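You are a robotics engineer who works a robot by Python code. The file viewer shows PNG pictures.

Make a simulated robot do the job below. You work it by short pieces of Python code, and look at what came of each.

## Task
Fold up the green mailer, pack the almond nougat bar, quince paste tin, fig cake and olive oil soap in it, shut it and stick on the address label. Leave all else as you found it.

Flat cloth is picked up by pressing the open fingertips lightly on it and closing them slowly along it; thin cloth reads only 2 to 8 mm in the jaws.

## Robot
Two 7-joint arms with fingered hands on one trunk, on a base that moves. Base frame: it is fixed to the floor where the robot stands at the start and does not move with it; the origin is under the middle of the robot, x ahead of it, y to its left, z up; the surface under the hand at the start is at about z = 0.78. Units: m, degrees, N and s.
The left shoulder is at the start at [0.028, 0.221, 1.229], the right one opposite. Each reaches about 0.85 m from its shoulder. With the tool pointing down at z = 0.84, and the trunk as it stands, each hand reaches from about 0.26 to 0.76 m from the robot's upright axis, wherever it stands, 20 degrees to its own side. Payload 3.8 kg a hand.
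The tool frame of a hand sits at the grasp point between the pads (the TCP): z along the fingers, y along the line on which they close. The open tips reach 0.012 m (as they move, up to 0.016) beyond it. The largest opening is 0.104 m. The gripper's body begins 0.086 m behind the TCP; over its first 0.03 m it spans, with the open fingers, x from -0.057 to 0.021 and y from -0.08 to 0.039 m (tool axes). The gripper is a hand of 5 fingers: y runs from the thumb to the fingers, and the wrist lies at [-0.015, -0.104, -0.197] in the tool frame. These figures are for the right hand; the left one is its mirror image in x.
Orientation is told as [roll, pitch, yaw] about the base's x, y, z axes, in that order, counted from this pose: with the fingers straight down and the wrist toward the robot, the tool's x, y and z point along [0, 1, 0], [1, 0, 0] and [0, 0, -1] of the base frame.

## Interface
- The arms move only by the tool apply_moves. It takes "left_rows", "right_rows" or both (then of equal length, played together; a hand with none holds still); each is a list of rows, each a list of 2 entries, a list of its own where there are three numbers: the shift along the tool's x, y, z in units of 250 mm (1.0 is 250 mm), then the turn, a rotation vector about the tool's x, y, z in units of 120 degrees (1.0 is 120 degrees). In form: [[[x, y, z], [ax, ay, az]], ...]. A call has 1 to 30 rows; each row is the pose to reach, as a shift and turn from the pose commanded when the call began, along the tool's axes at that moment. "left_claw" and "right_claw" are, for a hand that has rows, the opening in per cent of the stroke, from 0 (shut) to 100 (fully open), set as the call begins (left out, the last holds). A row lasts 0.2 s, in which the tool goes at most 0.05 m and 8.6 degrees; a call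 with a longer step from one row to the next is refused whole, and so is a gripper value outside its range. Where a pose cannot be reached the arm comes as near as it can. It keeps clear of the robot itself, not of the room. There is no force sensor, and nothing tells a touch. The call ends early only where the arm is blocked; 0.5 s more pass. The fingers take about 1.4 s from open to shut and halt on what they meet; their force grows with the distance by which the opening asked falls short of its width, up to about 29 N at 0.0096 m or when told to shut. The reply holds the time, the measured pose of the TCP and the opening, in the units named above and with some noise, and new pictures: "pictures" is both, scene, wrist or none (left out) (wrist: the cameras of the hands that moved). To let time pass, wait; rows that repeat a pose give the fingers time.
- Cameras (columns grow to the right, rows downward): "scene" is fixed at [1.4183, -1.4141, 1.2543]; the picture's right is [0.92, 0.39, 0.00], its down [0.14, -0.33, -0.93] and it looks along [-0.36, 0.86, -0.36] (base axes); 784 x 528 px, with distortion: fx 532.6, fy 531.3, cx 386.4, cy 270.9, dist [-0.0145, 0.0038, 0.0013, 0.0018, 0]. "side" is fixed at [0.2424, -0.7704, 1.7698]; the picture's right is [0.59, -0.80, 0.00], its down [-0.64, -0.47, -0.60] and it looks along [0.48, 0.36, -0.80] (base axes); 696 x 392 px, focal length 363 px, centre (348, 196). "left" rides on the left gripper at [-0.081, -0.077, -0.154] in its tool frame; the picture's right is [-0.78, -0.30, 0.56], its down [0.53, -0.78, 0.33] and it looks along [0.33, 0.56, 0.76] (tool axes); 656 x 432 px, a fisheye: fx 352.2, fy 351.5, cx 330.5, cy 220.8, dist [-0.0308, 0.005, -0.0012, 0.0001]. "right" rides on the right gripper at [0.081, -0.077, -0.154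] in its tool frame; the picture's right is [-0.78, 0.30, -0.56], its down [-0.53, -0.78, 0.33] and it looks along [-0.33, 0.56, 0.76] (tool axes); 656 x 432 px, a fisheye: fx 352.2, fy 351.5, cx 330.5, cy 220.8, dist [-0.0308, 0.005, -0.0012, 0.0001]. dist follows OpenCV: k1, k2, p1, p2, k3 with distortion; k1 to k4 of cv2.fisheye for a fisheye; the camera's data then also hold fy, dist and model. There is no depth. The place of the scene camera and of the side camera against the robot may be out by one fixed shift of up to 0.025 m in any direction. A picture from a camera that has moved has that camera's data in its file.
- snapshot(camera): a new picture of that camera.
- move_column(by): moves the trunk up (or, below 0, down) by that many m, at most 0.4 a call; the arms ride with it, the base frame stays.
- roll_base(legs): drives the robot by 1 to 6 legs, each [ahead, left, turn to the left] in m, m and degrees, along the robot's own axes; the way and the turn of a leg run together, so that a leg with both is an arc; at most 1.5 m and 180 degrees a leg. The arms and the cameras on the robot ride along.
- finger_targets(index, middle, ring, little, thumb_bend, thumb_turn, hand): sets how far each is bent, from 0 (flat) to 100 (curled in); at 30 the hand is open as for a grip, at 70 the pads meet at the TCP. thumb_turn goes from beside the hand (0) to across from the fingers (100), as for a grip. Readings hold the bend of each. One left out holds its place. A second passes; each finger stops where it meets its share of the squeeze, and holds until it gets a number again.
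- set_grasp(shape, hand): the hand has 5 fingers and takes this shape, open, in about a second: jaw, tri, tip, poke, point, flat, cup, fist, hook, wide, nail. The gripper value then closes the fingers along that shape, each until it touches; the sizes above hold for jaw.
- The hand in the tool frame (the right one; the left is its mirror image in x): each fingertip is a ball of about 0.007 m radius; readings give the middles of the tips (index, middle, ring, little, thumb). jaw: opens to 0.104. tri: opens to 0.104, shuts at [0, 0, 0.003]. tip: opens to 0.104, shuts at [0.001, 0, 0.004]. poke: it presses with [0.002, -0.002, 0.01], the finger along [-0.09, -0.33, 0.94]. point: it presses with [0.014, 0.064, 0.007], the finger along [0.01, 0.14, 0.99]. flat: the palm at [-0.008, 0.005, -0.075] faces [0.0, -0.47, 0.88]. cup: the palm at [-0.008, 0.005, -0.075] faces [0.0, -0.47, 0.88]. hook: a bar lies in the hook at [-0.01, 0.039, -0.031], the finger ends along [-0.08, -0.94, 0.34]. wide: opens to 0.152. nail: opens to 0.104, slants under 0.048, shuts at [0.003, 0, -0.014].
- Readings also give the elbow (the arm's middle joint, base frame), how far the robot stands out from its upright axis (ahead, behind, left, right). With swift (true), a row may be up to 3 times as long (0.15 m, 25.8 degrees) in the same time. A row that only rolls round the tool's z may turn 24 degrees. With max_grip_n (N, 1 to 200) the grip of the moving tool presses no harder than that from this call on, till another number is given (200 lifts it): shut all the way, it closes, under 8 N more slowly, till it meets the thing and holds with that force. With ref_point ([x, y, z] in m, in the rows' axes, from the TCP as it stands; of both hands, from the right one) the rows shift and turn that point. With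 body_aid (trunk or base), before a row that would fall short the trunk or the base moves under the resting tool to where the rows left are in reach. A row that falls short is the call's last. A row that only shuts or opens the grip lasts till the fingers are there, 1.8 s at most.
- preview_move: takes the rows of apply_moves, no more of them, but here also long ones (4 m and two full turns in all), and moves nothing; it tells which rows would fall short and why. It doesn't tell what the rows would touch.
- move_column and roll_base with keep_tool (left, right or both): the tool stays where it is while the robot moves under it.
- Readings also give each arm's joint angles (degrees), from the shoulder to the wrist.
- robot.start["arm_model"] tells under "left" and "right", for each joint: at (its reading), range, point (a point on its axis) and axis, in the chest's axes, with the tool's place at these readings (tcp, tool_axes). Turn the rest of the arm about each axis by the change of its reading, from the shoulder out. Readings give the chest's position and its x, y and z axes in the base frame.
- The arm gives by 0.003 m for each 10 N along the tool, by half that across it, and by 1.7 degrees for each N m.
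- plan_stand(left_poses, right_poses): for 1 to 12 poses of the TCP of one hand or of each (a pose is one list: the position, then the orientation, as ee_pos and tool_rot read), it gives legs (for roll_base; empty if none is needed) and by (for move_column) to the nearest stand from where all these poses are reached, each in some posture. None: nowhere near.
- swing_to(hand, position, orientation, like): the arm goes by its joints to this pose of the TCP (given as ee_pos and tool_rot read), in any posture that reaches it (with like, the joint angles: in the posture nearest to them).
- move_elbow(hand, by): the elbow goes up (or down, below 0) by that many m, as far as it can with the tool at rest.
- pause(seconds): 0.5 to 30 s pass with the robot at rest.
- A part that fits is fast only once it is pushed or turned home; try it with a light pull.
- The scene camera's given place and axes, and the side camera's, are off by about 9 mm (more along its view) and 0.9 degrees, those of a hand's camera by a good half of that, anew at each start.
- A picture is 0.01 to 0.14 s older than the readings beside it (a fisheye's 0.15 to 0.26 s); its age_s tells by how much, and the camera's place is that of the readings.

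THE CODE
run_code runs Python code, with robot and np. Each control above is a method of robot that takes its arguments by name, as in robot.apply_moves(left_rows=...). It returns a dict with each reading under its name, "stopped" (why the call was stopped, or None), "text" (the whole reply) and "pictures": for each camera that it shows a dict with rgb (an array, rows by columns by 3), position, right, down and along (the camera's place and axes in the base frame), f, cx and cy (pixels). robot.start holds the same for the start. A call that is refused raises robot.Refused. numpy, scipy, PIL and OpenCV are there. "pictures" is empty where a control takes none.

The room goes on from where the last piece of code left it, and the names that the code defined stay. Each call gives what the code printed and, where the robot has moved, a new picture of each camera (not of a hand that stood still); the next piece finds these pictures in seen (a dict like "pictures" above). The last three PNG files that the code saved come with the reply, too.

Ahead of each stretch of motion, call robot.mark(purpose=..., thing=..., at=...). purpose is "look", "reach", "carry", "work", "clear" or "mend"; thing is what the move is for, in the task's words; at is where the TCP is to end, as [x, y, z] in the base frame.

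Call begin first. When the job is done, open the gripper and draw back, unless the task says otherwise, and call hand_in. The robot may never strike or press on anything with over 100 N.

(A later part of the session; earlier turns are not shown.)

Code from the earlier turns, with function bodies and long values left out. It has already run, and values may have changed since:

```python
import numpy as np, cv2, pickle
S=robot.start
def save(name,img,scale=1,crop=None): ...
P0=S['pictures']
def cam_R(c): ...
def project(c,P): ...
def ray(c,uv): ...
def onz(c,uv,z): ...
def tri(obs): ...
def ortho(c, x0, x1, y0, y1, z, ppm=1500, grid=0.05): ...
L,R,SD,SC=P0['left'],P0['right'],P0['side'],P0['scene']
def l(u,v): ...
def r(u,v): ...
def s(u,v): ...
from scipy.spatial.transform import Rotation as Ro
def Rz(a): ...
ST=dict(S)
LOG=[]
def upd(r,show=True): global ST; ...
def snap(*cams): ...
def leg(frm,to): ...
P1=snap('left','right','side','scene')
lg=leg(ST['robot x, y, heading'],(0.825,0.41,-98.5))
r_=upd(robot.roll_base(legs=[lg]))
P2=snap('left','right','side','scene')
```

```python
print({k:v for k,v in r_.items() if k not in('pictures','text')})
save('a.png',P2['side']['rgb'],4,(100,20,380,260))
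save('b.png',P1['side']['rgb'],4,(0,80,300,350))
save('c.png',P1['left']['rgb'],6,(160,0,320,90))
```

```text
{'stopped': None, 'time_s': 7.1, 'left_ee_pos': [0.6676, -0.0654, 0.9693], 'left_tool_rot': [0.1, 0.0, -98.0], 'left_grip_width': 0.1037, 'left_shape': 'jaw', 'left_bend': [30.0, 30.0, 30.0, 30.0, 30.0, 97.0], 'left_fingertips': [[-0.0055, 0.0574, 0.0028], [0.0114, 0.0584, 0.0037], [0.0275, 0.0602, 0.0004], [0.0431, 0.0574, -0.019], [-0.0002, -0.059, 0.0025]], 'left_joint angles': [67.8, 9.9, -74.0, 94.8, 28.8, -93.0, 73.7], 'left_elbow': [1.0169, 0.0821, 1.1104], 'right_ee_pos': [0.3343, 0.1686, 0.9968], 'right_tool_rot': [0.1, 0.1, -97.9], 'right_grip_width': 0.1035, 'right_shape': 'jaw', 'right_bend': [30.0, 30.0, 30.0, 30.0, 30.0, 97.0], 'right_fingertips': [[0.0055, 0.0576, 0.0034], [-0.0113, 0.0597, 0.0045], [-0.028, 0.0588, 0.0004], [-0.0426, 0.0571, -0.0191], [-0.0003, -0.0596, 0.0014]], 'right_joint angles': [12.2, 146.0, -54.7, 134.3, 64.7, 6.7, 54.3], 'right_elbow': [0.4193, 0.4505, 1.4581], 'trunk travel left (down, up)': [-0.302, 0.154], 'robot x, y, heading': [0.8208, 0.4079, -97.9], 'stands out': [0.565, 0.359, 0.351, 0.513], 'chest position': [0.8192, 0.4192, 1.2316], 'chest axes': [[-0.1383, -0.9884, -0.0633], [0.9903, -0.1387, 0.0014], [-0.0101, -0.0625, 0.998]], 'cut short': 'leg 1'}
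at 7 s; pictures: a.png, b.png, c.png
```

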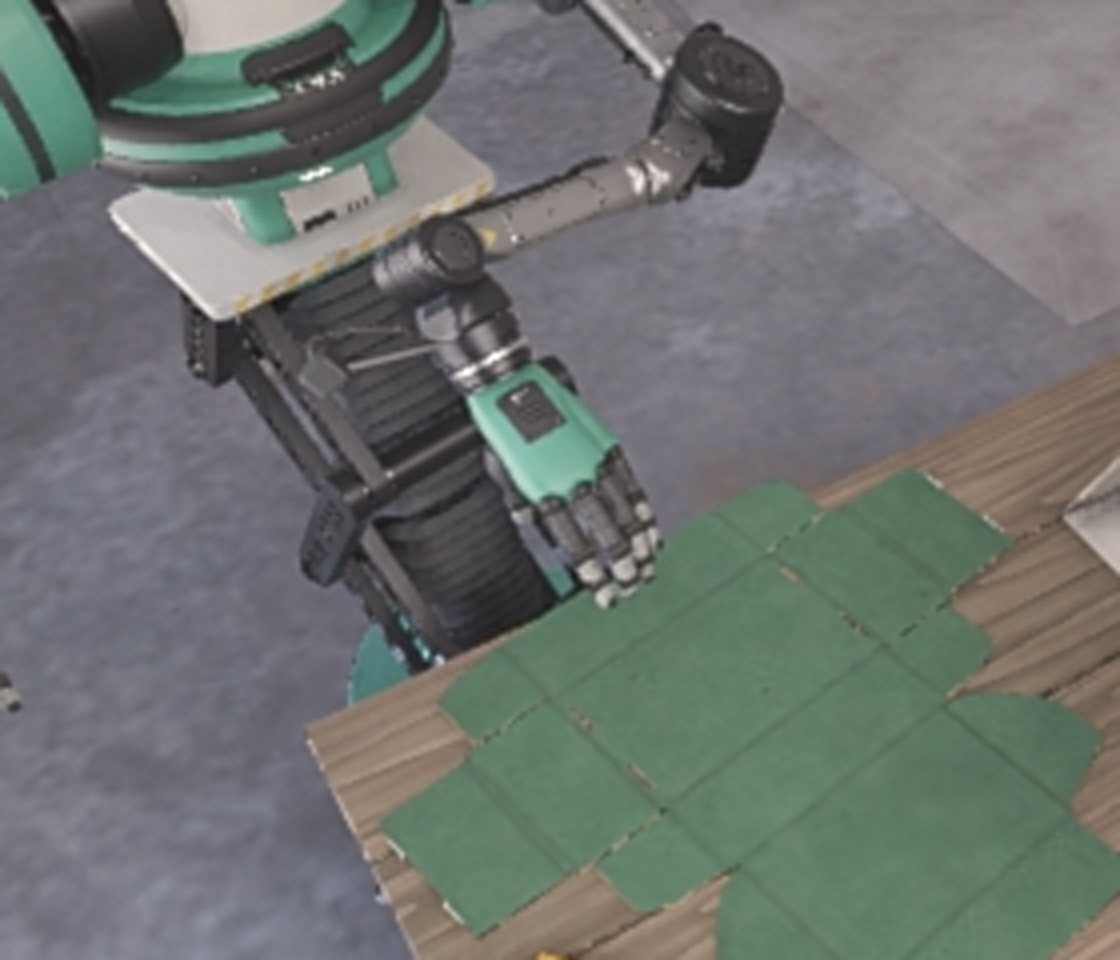

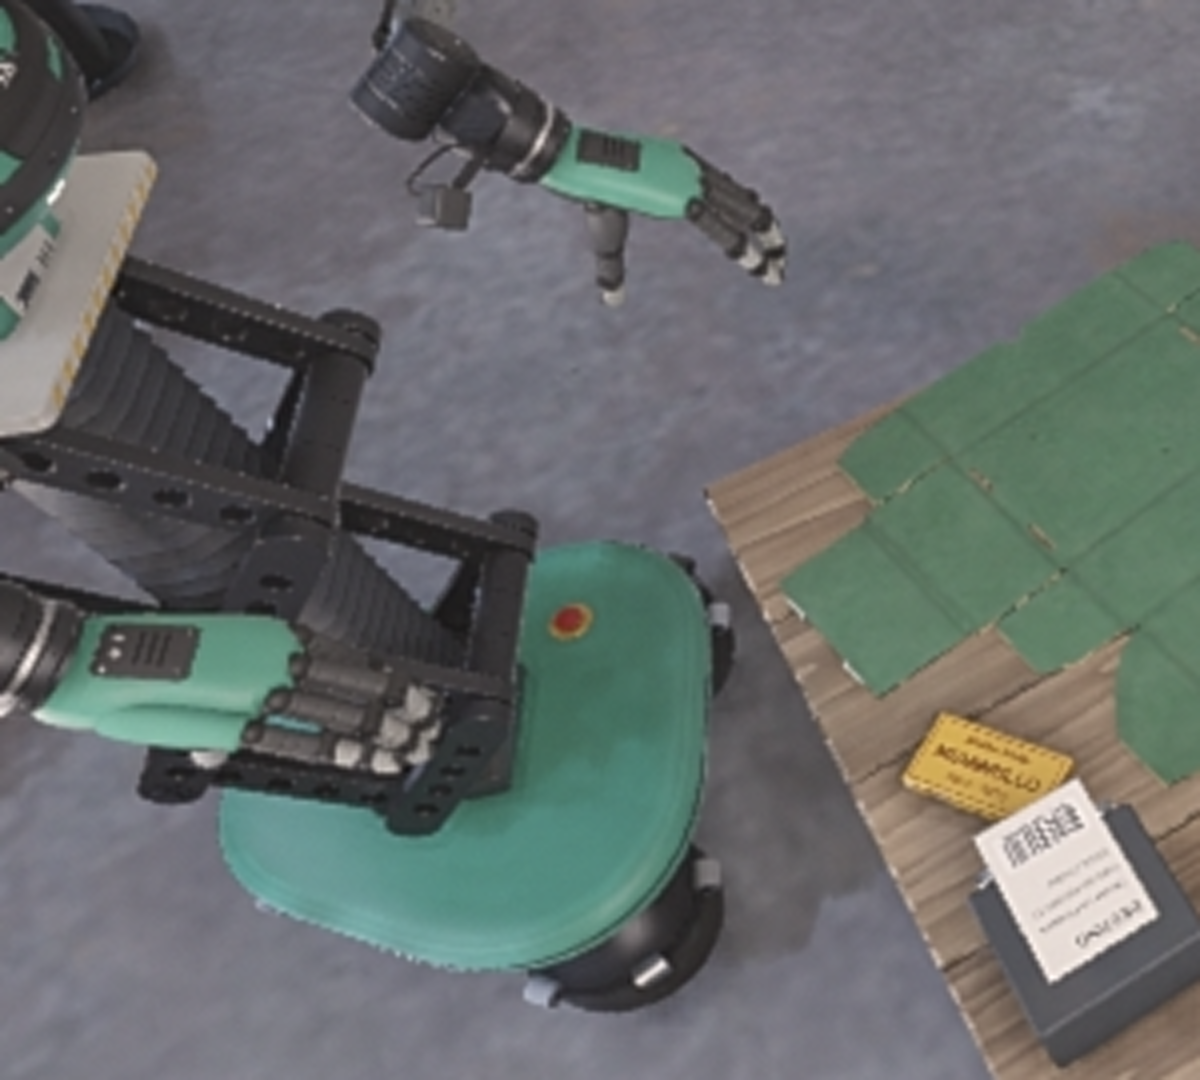

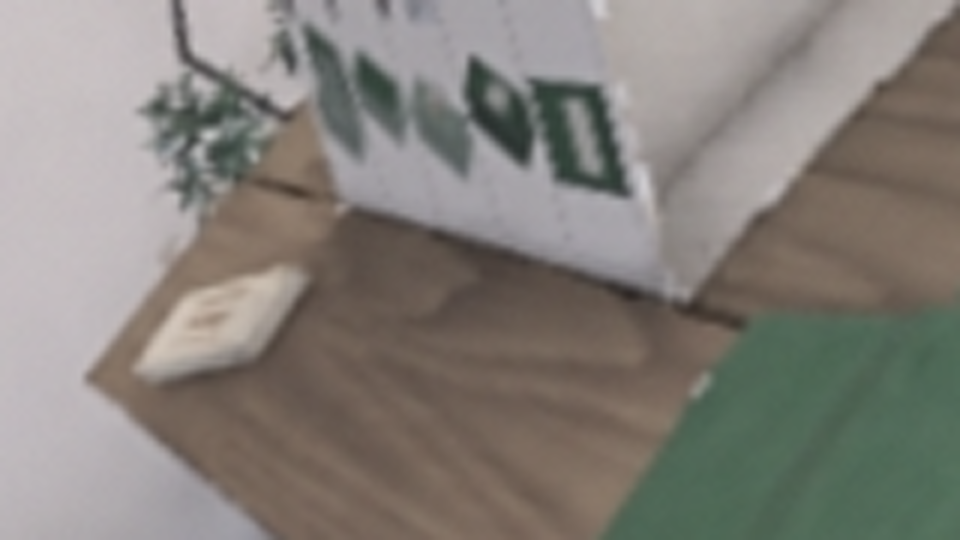

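```python
from scipy.spatial.transform import Slerp
np.set_printoptions(precision=4,suppress=True,linewidth=160)
R0=np.array([[0,1,0],[1,0,0],[0,0,-1]],float).T
def rpy2R(rpy): return Ro.from_euler('xyz',rpy,degrees=True).as_matrix()@R0
def R2rpy(Rm): return Ro.from_matrix(Rm@R0.T).as_euler('xyz',degrees=True)
def Rx(a): return Ro.from_euler('x',a,degrees=True).as_matrix()
def Ry(a): return Ro.from_euler('y',a,degrees=True).as_matrix()
def meas(h,st=None):
    st=st or ST
    return np.array(st[h+'_ee_pos'],float),rpy2R(st[h+'_tool_rot'])
CMD={}
def sync(*hs):
    for h in hs or ('left','right'): CMD[h]=meas(h)
sync()
def ang(Ra,Rb): return np.degrees(Ro.from_matrix(Ra.T@Rb).magnitude())
def interp(a,b,t):
    return a[0]+(b[0]-a[0])*t, a[1]@Ro.from_rotvec(Ro.from_matrix(a[1].T@b[1]).as_rotvec()*t).as_matrix()
def dens(start,wps,step=0.04,astep=7.5):
    # evenly spaced poses through waypoints
    out=[]; a=start
    for b in wps:
        n=max(1,int(np.ceil(max(np.linalg.norm(b[0]-a[0])/step,ang(a[1],b[1])/astep)-1e-6)))
        out+=[interp(a,b,(i+1)/n) for i in range(n)]; a=b
    return out
def torows(start,poses):
    p0,Rr=start
    return [[(Rr.T@(p-p0)/0.25).tolist(),(np.degrees(Ro.from_matrix(Rr.T@Rm).as_rotvec())/120).tolist()] for p,Rm in poses]
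def stretch(start,poses,n):
    if len(poses)==n: return poses
    al=[start]+poses; out=[]
    for i in range(1,n+1):
        s_=i*len(poses)/n; k=min(int(np.floor(s_)),len(poses)-1); out.append(interp(al[k],al[k+1],s_-k))
    return out
def play(left=None,right=None,lc=None,rc=None,pad=False,verbose=True,**kw):
    # left/right: lists of poses, one for each row
    n=max(len(left or []),len(right or []))
    seq={}
    for h,p in (('left',left),('right',right)):
        if p: seq[h]=(p+[p[-1]]*(n-len(p))) if pad else stretch(CMD[h],p,n)
    nch=int(np.ceil(n/30)); sz=int(np.ceil(n/nch))
    for i in range(0,n,sz):
        a=dict(kw)
        for h in seq:
            a[h+'_rows']=torows(CMD[h],seq[h][i:i+sz])
            c=lc if h=='left' else rc
            if c is not None and i==0: a[h+'_claw']=c
        r=upd(robot.apply_moves(**a))
        for h in seq: CMD[h]=seq[h][i:i+sz][-1]
        extra={k:v for k,v in r.items() if k not in S and k not in('pictures',)}
        if extra: print('EXTRA',extra)
        if r.get('stopped'): break
    if verbose:
        for h in seq: report(h)
    return r
def report(h):
    p,Rm=meas(h); print(h,'t=%.1f'%ST['time_s'],'pos',p,'err mm',np.round((p-CMD[h][0])*1000,1),'ang %.1f'%ang(Rm,CMD[h][1]),'w',ST[h+'_grip_width'],'q',ST[h+'_joint angles'])
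def preview(left=None,right=None):
    a={}
    n=max(len(left or []),len(right or []))
    for h,p in (('left',left),('right',right)):
        if p: a[h+'_rows']=torows(CMD[h],stretch(CMD[h],p,n))
    r=robot.preview_move(**a); return r['text']
AM=S['arm_model']
def fk_chest(h,q):
    m=AM[h]; Rr=np.eye(3); t=np.zeros(3); pts=[]; axs=[]
    for i in range(7):
        a=np.array(m['axis'][i]); a=a/np.linalg.norm(a); p=np.array(m['point'][i])
        pts.append(Rr@p+t); axs.append(Rr@a)
        Ri=Ro.from_rotvec(a*np.radians(q[i]-m['at'][i])).as_matrix()
        t=Rr@(p-Ri@p)+t; Rr=Rr@Ri
    return Rr@np.array(m['tcp'])+t, Rr@np.array(m['tool_axes']).T, np.array(pts), np.array(axs)
def chest(st=None):
    st=st or ST
    return np.array(st['chest position']),np.array(st['chest axes']).T
def fk(h,q,ch=None):
    cp,cR=ch or chest(); p,Rm,pts,axs=fk_chest(h,q)
    return cR@p+cp,cR@Rm,pts@cR.T+cp,axs@cR.T
for h in('left','right'):
    p,Rm,pts,_=fk(h,ST[h+'_joint angles']); print(p,meas(h)[0],ang(Rm,meas(h)[1])); print((pts-p)@Rm)
CAM={}
for h in('left','right'):
    for P,st in((P0,S),(P2,ST)):
        p,Rm=meas(h,st); c=P[h]
        print(h,Rm.T@(c['position']-p),(cam_R(c)@Rm).ravel())
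    CAM[h]=(Rm.T@(c['position']-p),cam_R(c)@Rm)
def vcam(h,pose):
    p,Rm=pose; c=dict(P0[h]); c['position']=p+Rm@CAM[h][0]; A=CAM[h][1]@Rm.T; c['right'],c['down'],c['along']=A; return c
sheet=np.array([[1.06,-0.245,0.77],[1.46,-0.375,0.77],[1.43,-0.46,1.02],[1.03,-0.33,1.02]])
HD=-98.
def rob(a,l_,z): return np.array([0.8208,0.4079,0])+Rz(HD)@np.array([a,l_,z])
for pos,rp in[((0.42,0.25,1.0),(0,0,20)),((0.42,0.25,1.0),(0,-10,30)),((0.42,0.30,1.0),(0,-20,30)),((0.42,0.30,1.0),(20,-10,30))]:
    pose=(rob(*pos),Rz(HD)@rpy2R(rp)); print(pos,rp,project(vcam('left',pose),sheet).round(0).tolist())
```

```text
[ 0.6677 -0.0659  0.9691] [ 0.6676 -0.0654  0.9693] 0.14018178511857113
[[ 0.2358 -0.4613 -0.2604]
 [ 0.3048 -0.4612 -0.2605]
 [ 0.3198 -0.3835 -0.2229]
 [ 0.3267 -0.1943 -0.1405]
 [ 0.2288 -0.1473 -0.1503]
 [ 0.015  -0.1044 -0.1972]
 [ 0.015  -0.0714 -0.1533]]
[0.3343 0.1678 0.9966] [0.3343 0.1686 0.9968] 0.17731047997456695
[[ 0.294  -0.2763 -0.2321]
 [ 0.2249 -0.2763 -0.2322]
 [ 0.176  -0.2871 -0.3041]
 [ 0.042  -0.2933 -0.461 ]
 [ 0.0062 -0.2256 -0.3832]
 [-0.015  -0.1044 -0.1972]
 [-0.015  -0.0714 -0.1533]]
left [-0.081  -0.0784 -0.1537] [-0.7761 -0.2976  0.556   0.535  -0.7774  0.3308  0.3337  0.5542  0.7626]
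left [-0.0821 -0.078  -0.1538] [-0.7764 -0.2962  0.5561  0.5343 -0.7775  0.3319  0.3342  0.5548  0.762 ]
right [ 0.0831 -0.0758 -0.152 ] [-0.7778  0.297  -0.5539 -0.5339 -0.7771  0.3332 -0.3315  0.5549  0.763 ]
right [ 0.0817 -0.0761 -0.152 ] [-0.7754  0.2946 -0.5585 -0.5351 -0.7762  0.3335 -0.3353  0.5575  0.7595]
(0.42, 0.25, 1.0) (0, 0, 20) [[374.0, 186.0], [198.0, 213.0], [115.0, 124.0], [268.0, 16.0]]
(0.42, 0.25, 1.0) (0, -10, 30) [[418.0, 205.0], [247.0, 202.0], [179.0, 102.0], [333.0, 19.0]]
(0.42, 0.3, 1.0) (0, -20, 30) [[472.0, 234.0], [288.0, 231.0], [225.0, 121.0], [394.0, 31.0]]
(0.42, 0.3, 1.0) (20, -10, 30) [[498.0, 150.0], [323.0, 179.0], [226.0, 96.0], [347.0, -33.0]]
at 7 s; pictures: none, as the robot has not moved
```

```python
pose=(rob(0.40,0.30,1.0),Rz(HD)@rpy2R((10,-15,42))); print(project(vcam('left',pose),sheet).round(0).tolist())
path=dens(CMD['left'],[pose],0.045,8)
print(preview(left=path))
robot.mark(purpose='look',thing='green mailer folding instructions',at=pose[0].tolist())
play(left=path)
P3=snap('left','side')
save('a.png',P3['left']['rgb'],3,(240,0,620,300))
```

```text
[[520.0, 171.0], [340.0, 155.0], [268.0, 52.0], [424.0, -41.0]]
every row is in reach
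left fingertips at the last pose, as now bent (base frame): [[1.091, -0.08, 1.009], [1.105, -0.071, 1.012], [1.118, -0.062, 1.018], [1.123, -0.048, 1.038], [1.032, 0.017, 0.981]]
EXTRA {"left joints allow a turn about the tool's z of": [280.0, 0.0]}
left t=9.4 pos [ 1.0624 -0.0294  0.998 ] err mm [ 0.2  0.6 -2. ] ang 0.2 w 0.1035 q [62.3, 67.2, -72.4, 137.5, 24.8, -114.2, 96.8]
at 9 s; pictures: scene, left, side, a.png
```

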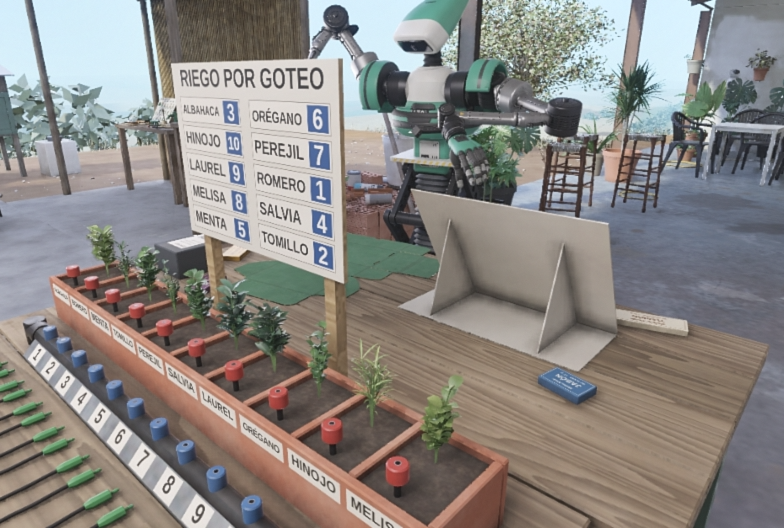

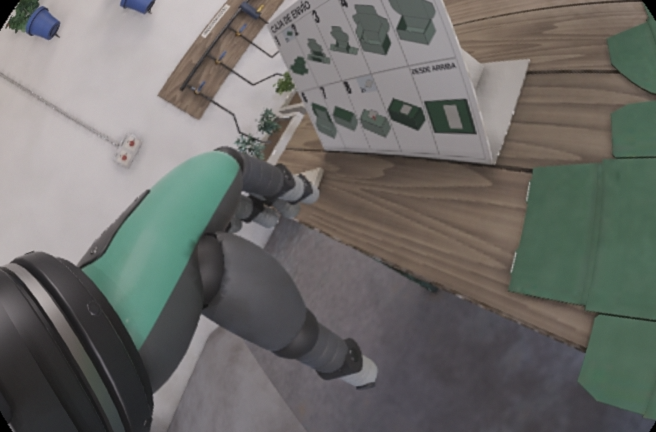

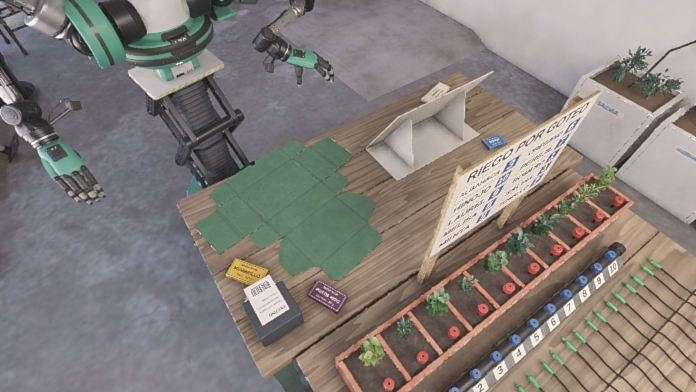

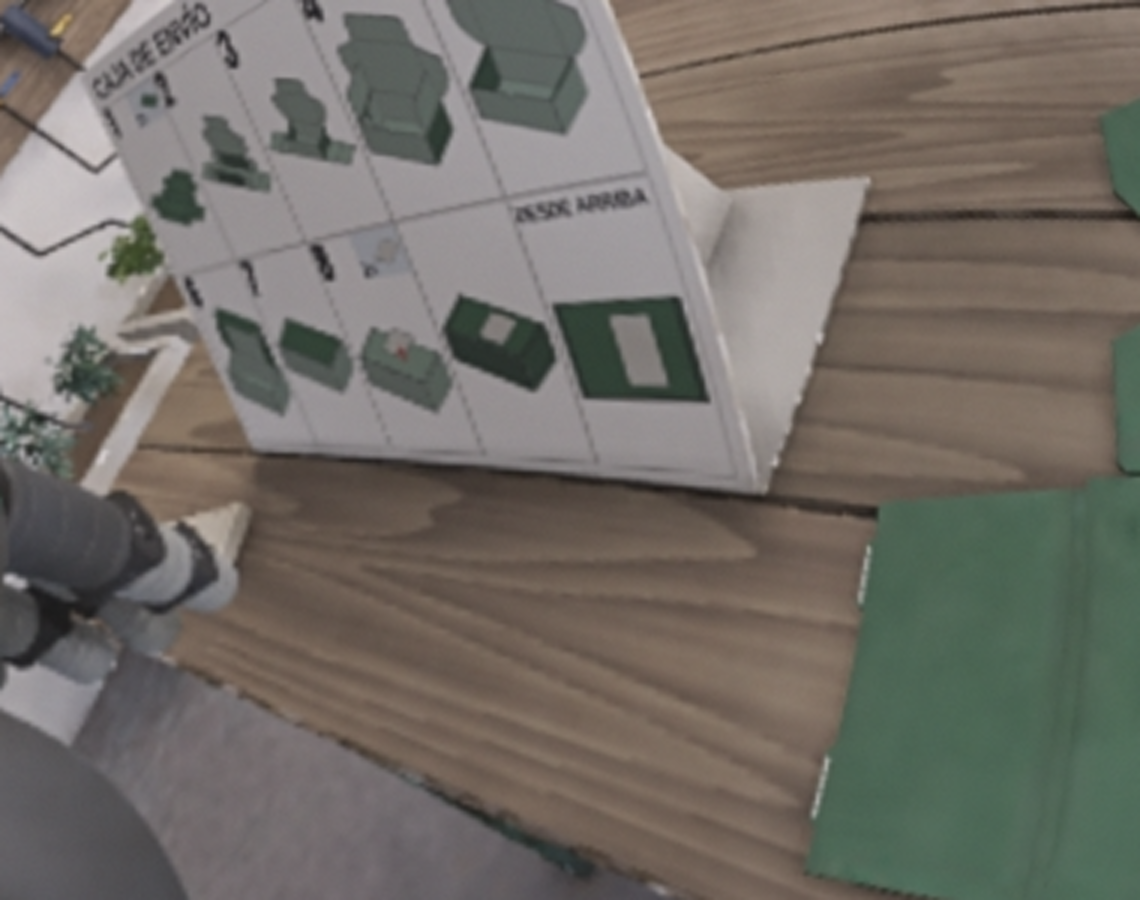

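```python
def avg(cam,n=6):
    ps=[snap(cam)[cam] for _ in range(n)]
    c=dict(ps[0]); c['rgb']=np.clip(np.mean([p['rgb'] for p in ps],0),0,255).round().astype(np.uint8)
    c['position']=np.mean([p['position'] for p in ps],0)
    Rm=Ro.from_matrix([cam_R(p) for p in ps]).mean().as_matrix(); c['right'],c['down'],c['along']=Rm
    return c
A3=avg('left',8)
def plane_view(c,o,ex,ey,w,h,ppm):
    U,V=np.meshgrid(np.arange(0,w,1/ppm),np.arange(h,0,-1/ppm))
    uv=np.nan_to_num(project(c,o+U[...,None]*ex+V[...,None]*ey),nan=-10).astype(np.float32)
    return cv2.remap(c['rgb'],uv[...,0],uv[...,1],cv2.INTER_LANCZOS4)
f=lambda u,v:(240+u/3-0.33,v/3-0.33)
bl=onz(A3,f(253,452),0.772); br=onz(A3,f(760,492),0.772); print(bl,br)
ex=(br-bl)/np.linalg.norm(br-bl); n=np.array([-ex[1],ex[0],0]); print(ex,n)
ey=np.cos(np.radians(20))*np.array([0,0,1])+np.sin(np.radians(20))*n
im=plane_view(A3,bl-0.01*ex,ex,ey,0.46,0.34,3000)
im=cv2.addWeighted(im,2.0,cv2.GaussianBlur(im,(0,0),5),-0.8,0)
save('a.png',im)
```

```text
[ 1.5304 -0.4052  0.772 ] [ 1.099  -0.2606  0.772 ]
[-0.9481  0.318   0.    ] [-0.318  -0.9481  0.    ]
at 9 s; pictures: a.png
```

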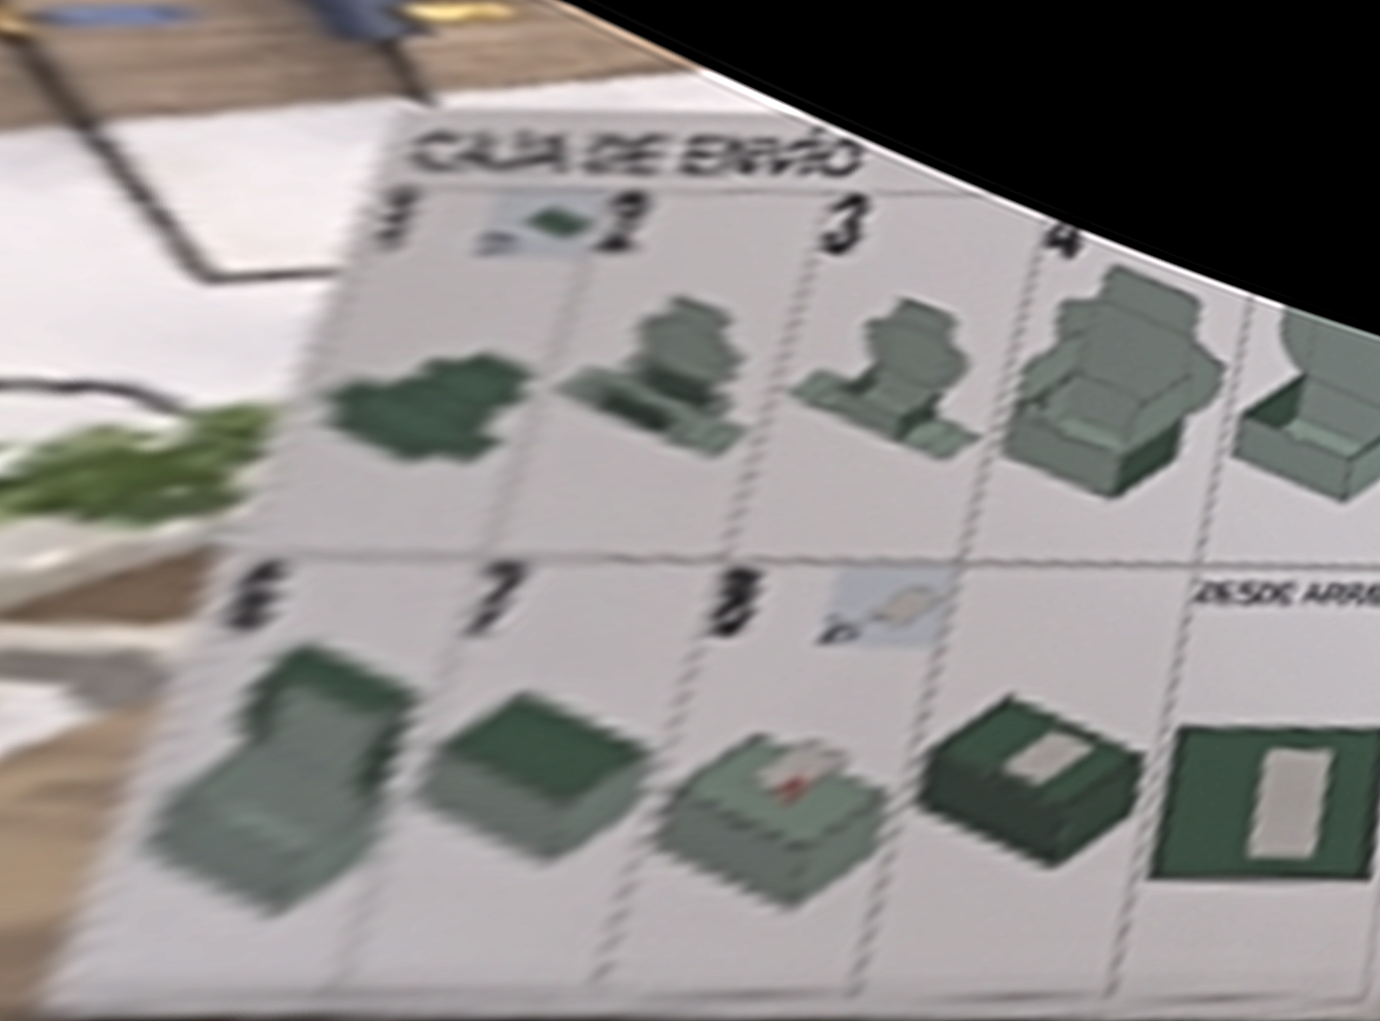

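```python
t=np.radians(30)
ey=np.cos(t)*np.array([0,0,1])+np.sin(t)*n
im=plane_view(A3,bl+0.17*ex,ex,ey,0.30,0.26,4000)
save('a.png',im)
save('b.png',P2['left']['rgb'],2.5,(180,0,656,432))
save('c.png',P1['left']['rgb'],2.8,(230,0,656,360))
```

```text
at 9 s; pictures: a.png, b.png, c.png
```

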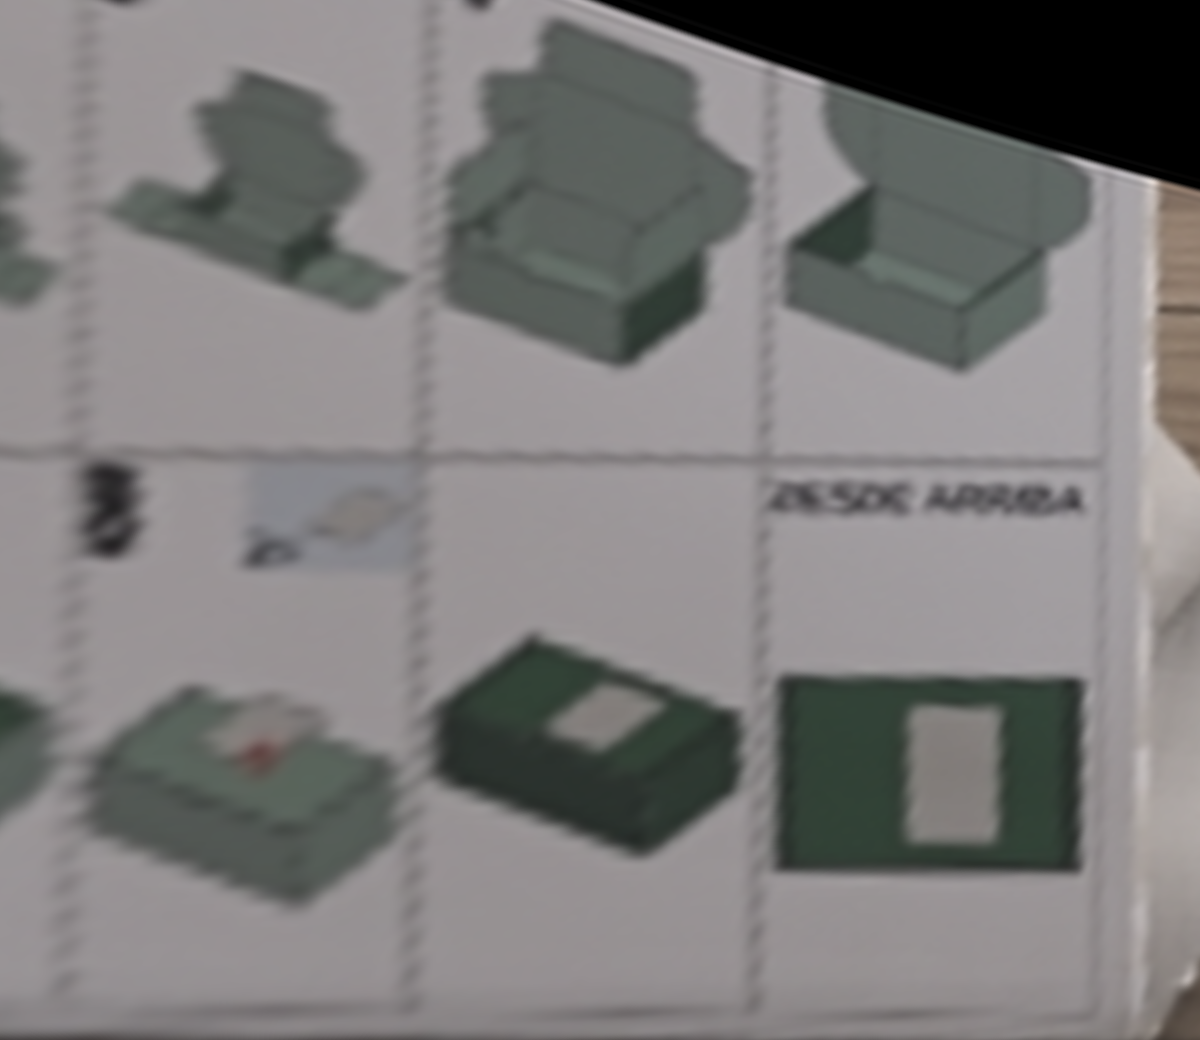

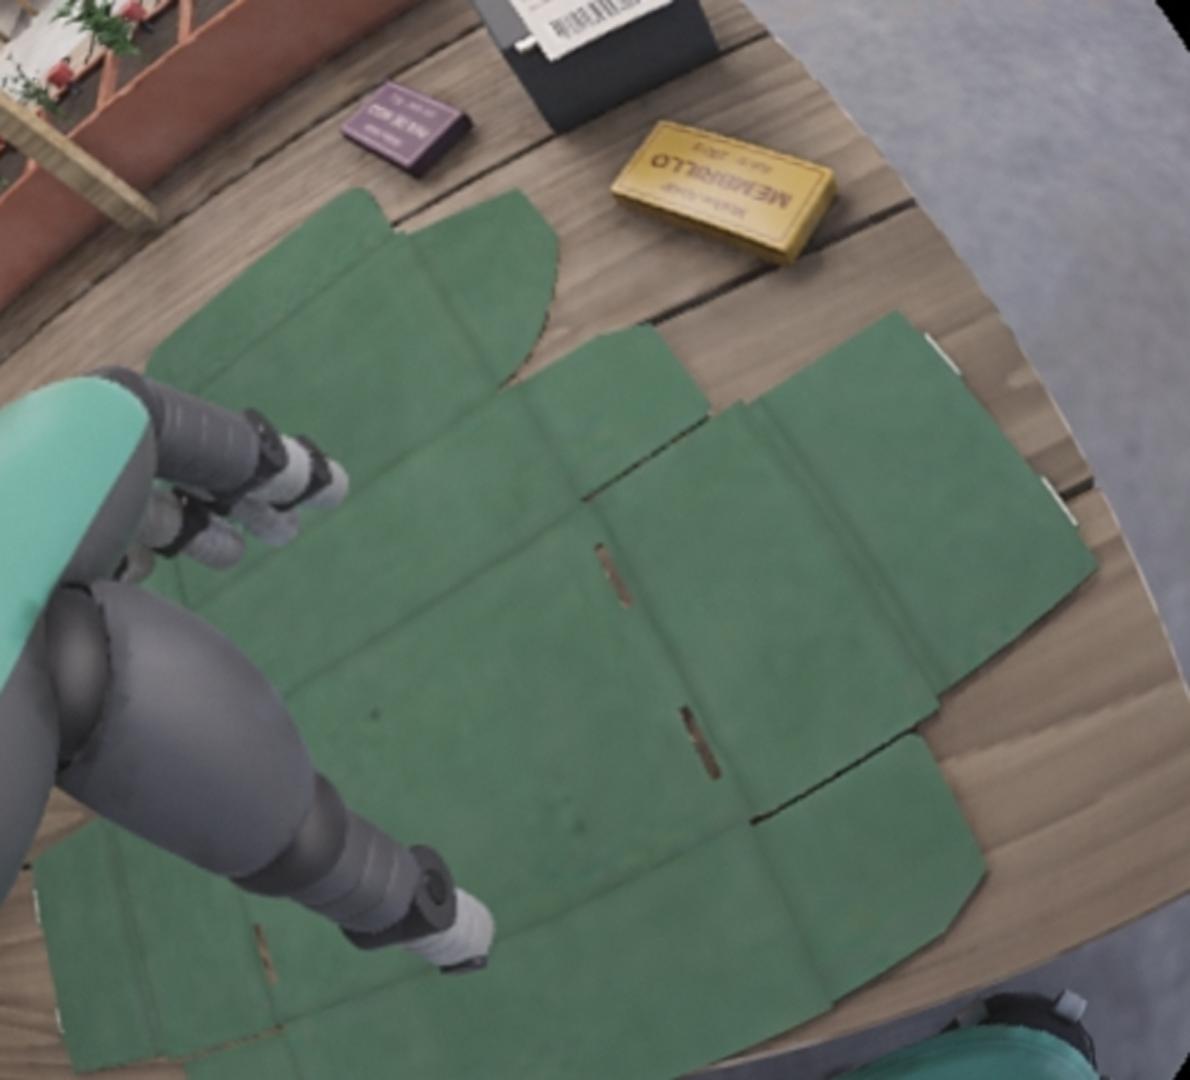

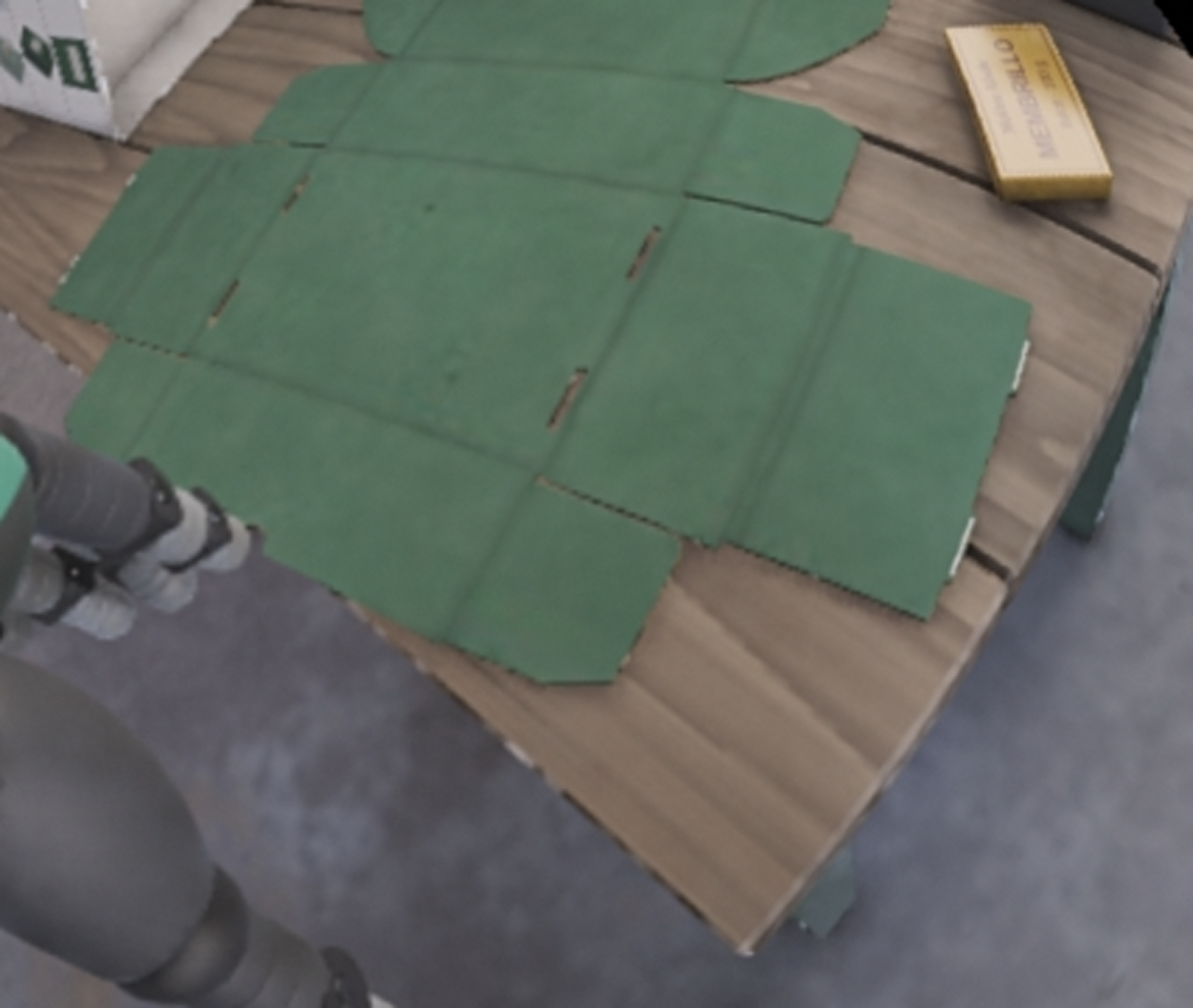

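```python
A3r=avg('right',5); A3s=avg('side',5); A3c=avg('scene',5)
views=[('left',P0['left']),('right',P0['right']),('left',P1['left']),('right',P1['right']),('left',P2['left']),('right',A3r),('left',A3),('side',A3s),('side',P1['side']),('scene',A3c)]
X0,X1,Y0,Y1,Z0,PP=0.38,1.12,-0.56,0.16,0.77,1000
ims=[ortho(c,X0,X1,Y0,Y1,Z0,PP,0) for h,c in views]
def tile(ims,nc):
    hh=max(i.shape[0] for i in ims); ww=max(i.shape[1] for i in ims)
    out=np.zeros((hh*int(np.ceil(len(ims)/nc)),ww*nc,3),np.uint8)
    for k,i in enumerate(ims): out[(k//nc)*hh:(k//nc)*hh+i.shape[0],(k%nc)*ww:(k%nc)*ww+i.shape[1]]=i
    return out
save('a.png',tile(ims[:4],2)); save('b.png',tile([ims[i] for i in(4,5,6,7)],2))
```

```text
at 9 s; pictures: a.png, b.png
```

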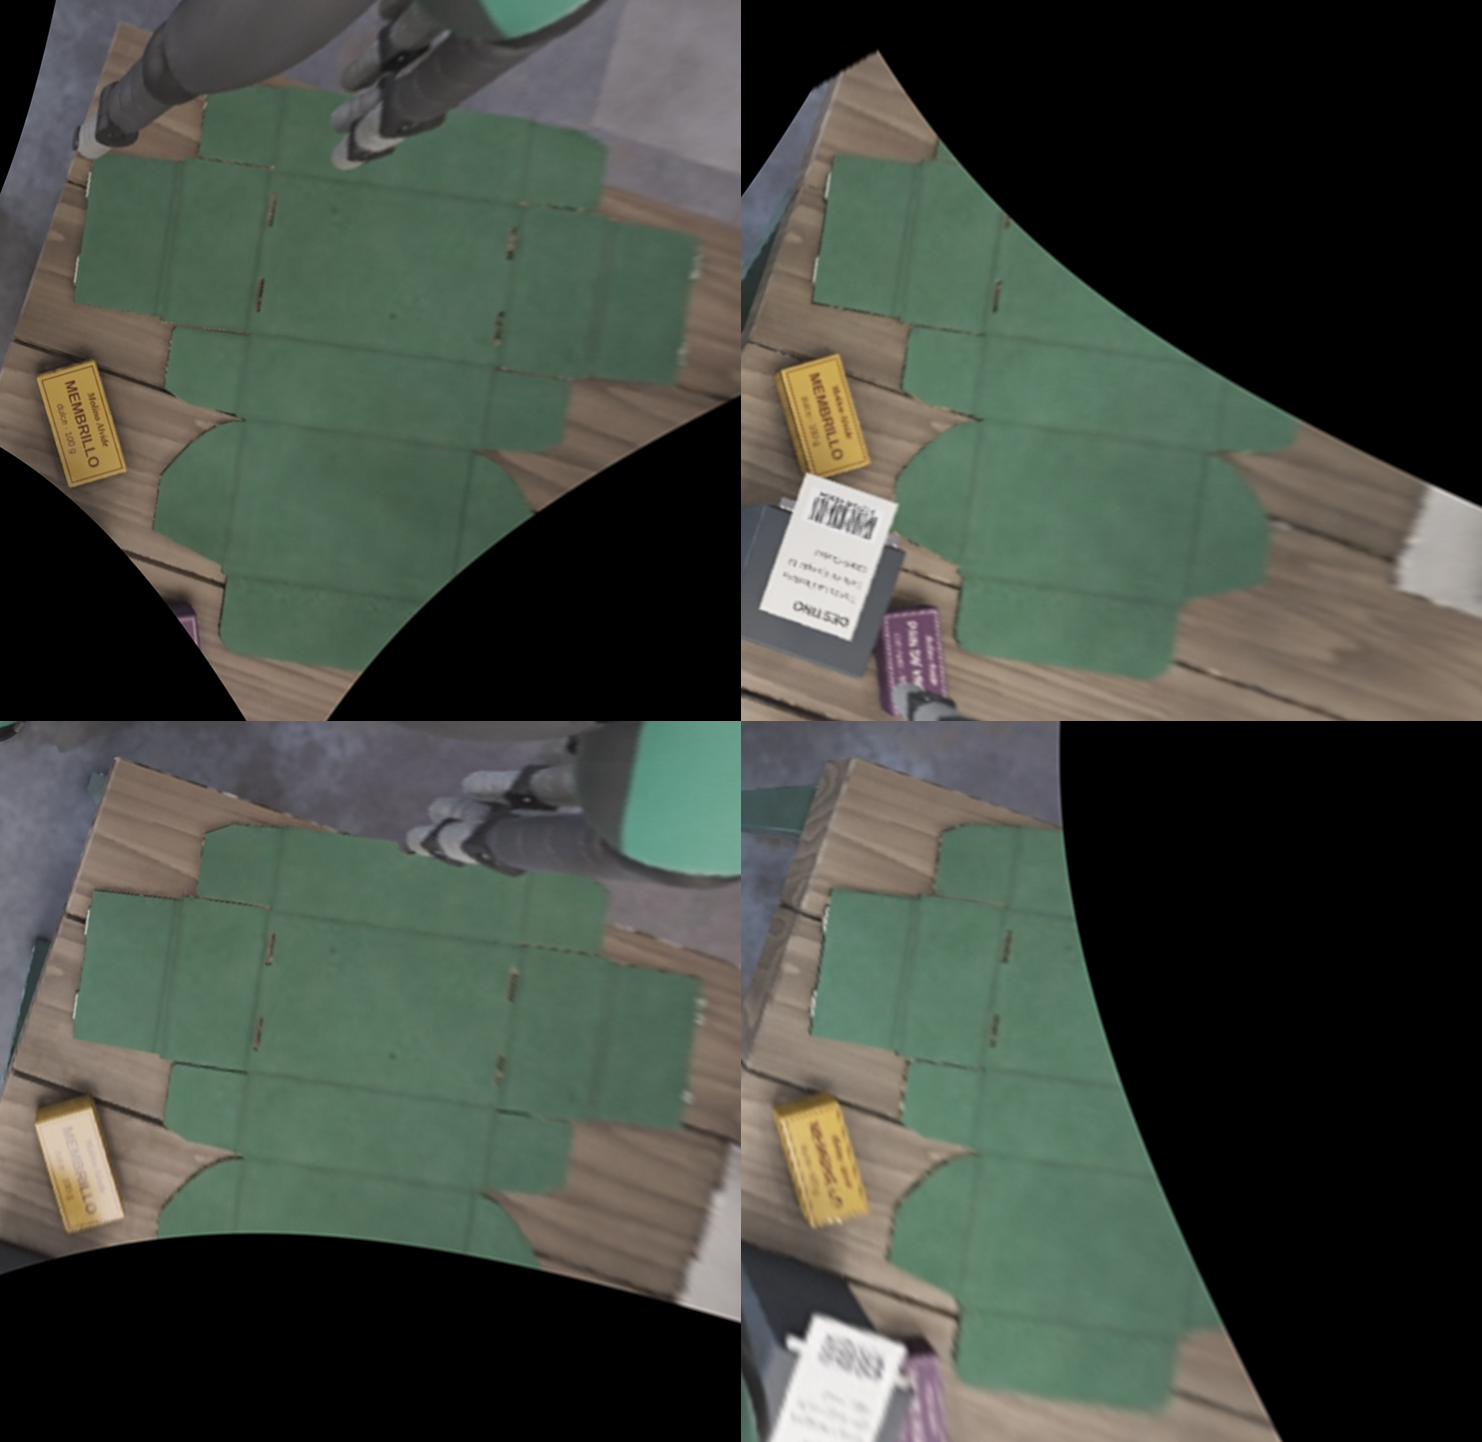

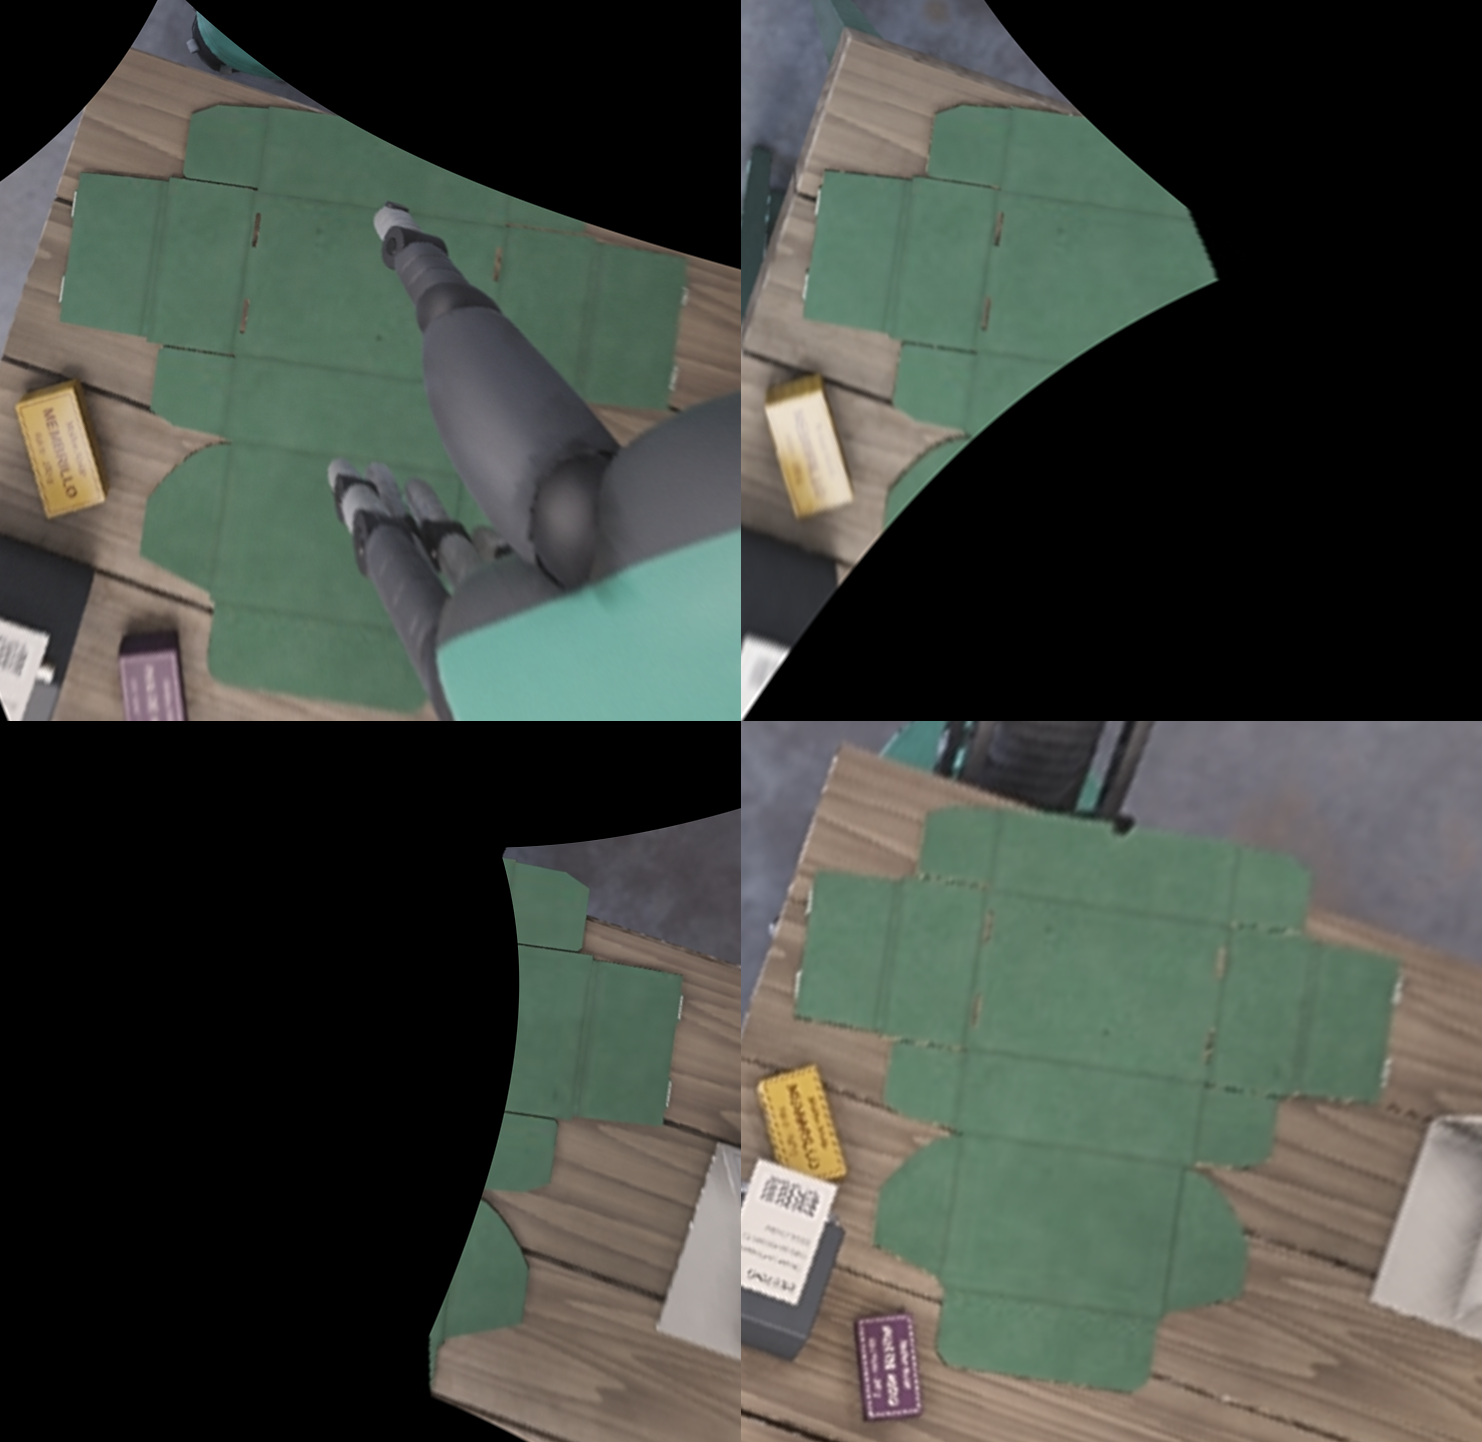

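```python
from scipy.optimize import least_squares
ref=ims[7]
fe=[(813,871),(796,1018),(988,924),(977,1010),(1220,960),(1210,1048),(1400,962),(1382,1102),(958,1133),(1188,1168),(941,1290),(1163,1312),(945,1363),(1143,1390),(919,876),(890,1042),(888,1103),(930,815),(1305,867),(1303,935),(1277,1100),(1268,1162),(876,1243),(1243,1290),(988,888),(965,1049),(1228,926),(1205,1087),(1105,1032),(837,747)]
fe=[(u-741,v-721) for u,v in fe]
def feat(im):
    f_=cv2.GaussianBlur(im.astype(np.float32),(0,0),1.5)
    s_=f_.sum(2)+10
    g=(f_[...,1]-f_[...,0])/s_*8
    lum=np.log(s_); lum=lum-cv2.GaussianBlur(lum,(0,0),8)
    return np.dstack([g,lum*2.5]).astype(np.float32)
F=[feat(i) for i in ims]
obs=[]; hw=20; sr=32
for vi,(h,c) in enumerate(views):
    if vi==8: continue
    cnt=0
    for fi,(u,v) in enumerate(fe):
        if vi==7: du=dv=0; sc=1
        else:
            T=F[7][v-hw:v+hw+1,u-hw:u+hw+1]
            Fp=cv2.copyMakeBorder(F[vi],60,60,60,60,cv2.BORDER_CONSTANT)
            W=Fp[v+60-hw-sr:v+60+hw+sr+1,u+60-hw-sr:u+60+hw+sr+1]
            M=cv2.matchTemplate(W,T,cv2.TM_CCOEFF_NORMED); _,sc,_,(a,b)=cv2.minMaxLoc(M)
            if sc<0.75 or min(a,b)<1 or max(a,b)>2*sr-1: continue
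            du=a-sr+0.5*(M[b,a-1]-M[b,a+1])/(M[b,a-1]-2*M[b,a]+M[b,a+1]); dv=b-sr+0.5*(M[b-1,a]-M[b+1,a])/(M[b-1,a]-2*M[b,a]+M[b+1,a])
            uu,vv=int(u+du),int(v+dv)
            if (ims[vi][max(0,vv-hw):vv+hw,max(0,uu-hw):uu+hw].sum(2)<5).mean()>0.02: continue
        uv=project(c,[X0+(u+du)/PP,Y1-(v+dv)/PP,Z0]); obs.append((vi,fi,uv,du,dv)); cnt+=1
    print(vi,h,cnt,[(o[1],round(o[3]),round(o[4])) for o in obs if o[0]==vi and vi!=7])
```

```text
0 left 14 [(1, 20, 6), (2, 25, 2), (5, 30, 11), (8, 24, 6), (9, 31, 6), (10, 23, 5), (14, 22, 2), (15, 21, 6), (16, 22, 5), (17, 24, 1), (22, 21, 7), (24, 25, 3), (28, 28, 4), (29, 20, 0)]
1 right 14 [(0, 17, 5), (1, 17, 7), (8, 19, 7), (9, 23, 7), (10, 18, 8), (11, 21, 8), (12, 18, 8), (13, 22, 8), (15, 17, 7), (16, 18, 7), (21, 19, 9), (22, 20, 5), (23, 23, 7), (25, 19, 6)]
2 left 12 [(0, 18, 18), (1, 19, 20), (2, 23, 22), (3, 23, 22), (9, 31, 26), (14, 20, 19), (15, 20, 22), (16, 22, 19), (17, 20, 17), (24, 23, 22), (28, 28, 23), (29, 18, 16)]
3 right 14 [(0, 14, 16), (1, 15, 17), (8, 21, 20), (10, 15, 15), (11, 19, 19), (12, 19, 19), (13, 23, 18), (14, 17, 17), (15, 16, 20), (16, 17, 17), (17, 16, 17), (22, 16, 18), (24, 18, 20), (25, 19, 19)]
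4 left 12 [(0, 6, 22), (1, 6, 25), (3, 9, 26), (4, 18, 20), (7, 25, 24), (8, 12, 29), (10, 11, 31), (14, 6, 21), (15, 7, 26), (16, 8, 25), (17, 6, 19), (28, 14, 26)]
5 right 9 [(0, 8, 19), (1, 9, 21), (2, 11, 20), (3, 11, 23), (14, 9, 20), (15, 9, 23), (16, 9, 19), (17, 9, 19), (24, 12, 22)]
6 left 7 [(6, 24, 16), (7, 24, 19), (18, 19, 17), (19, 21, 15), (20, 21, 22), (21, 23, 22), (23, 23, 24)]
7 side 30 []
9 scene 1 [(11, 28, 27)]
at 9 s; pictures: none, as the robot has not moved
```

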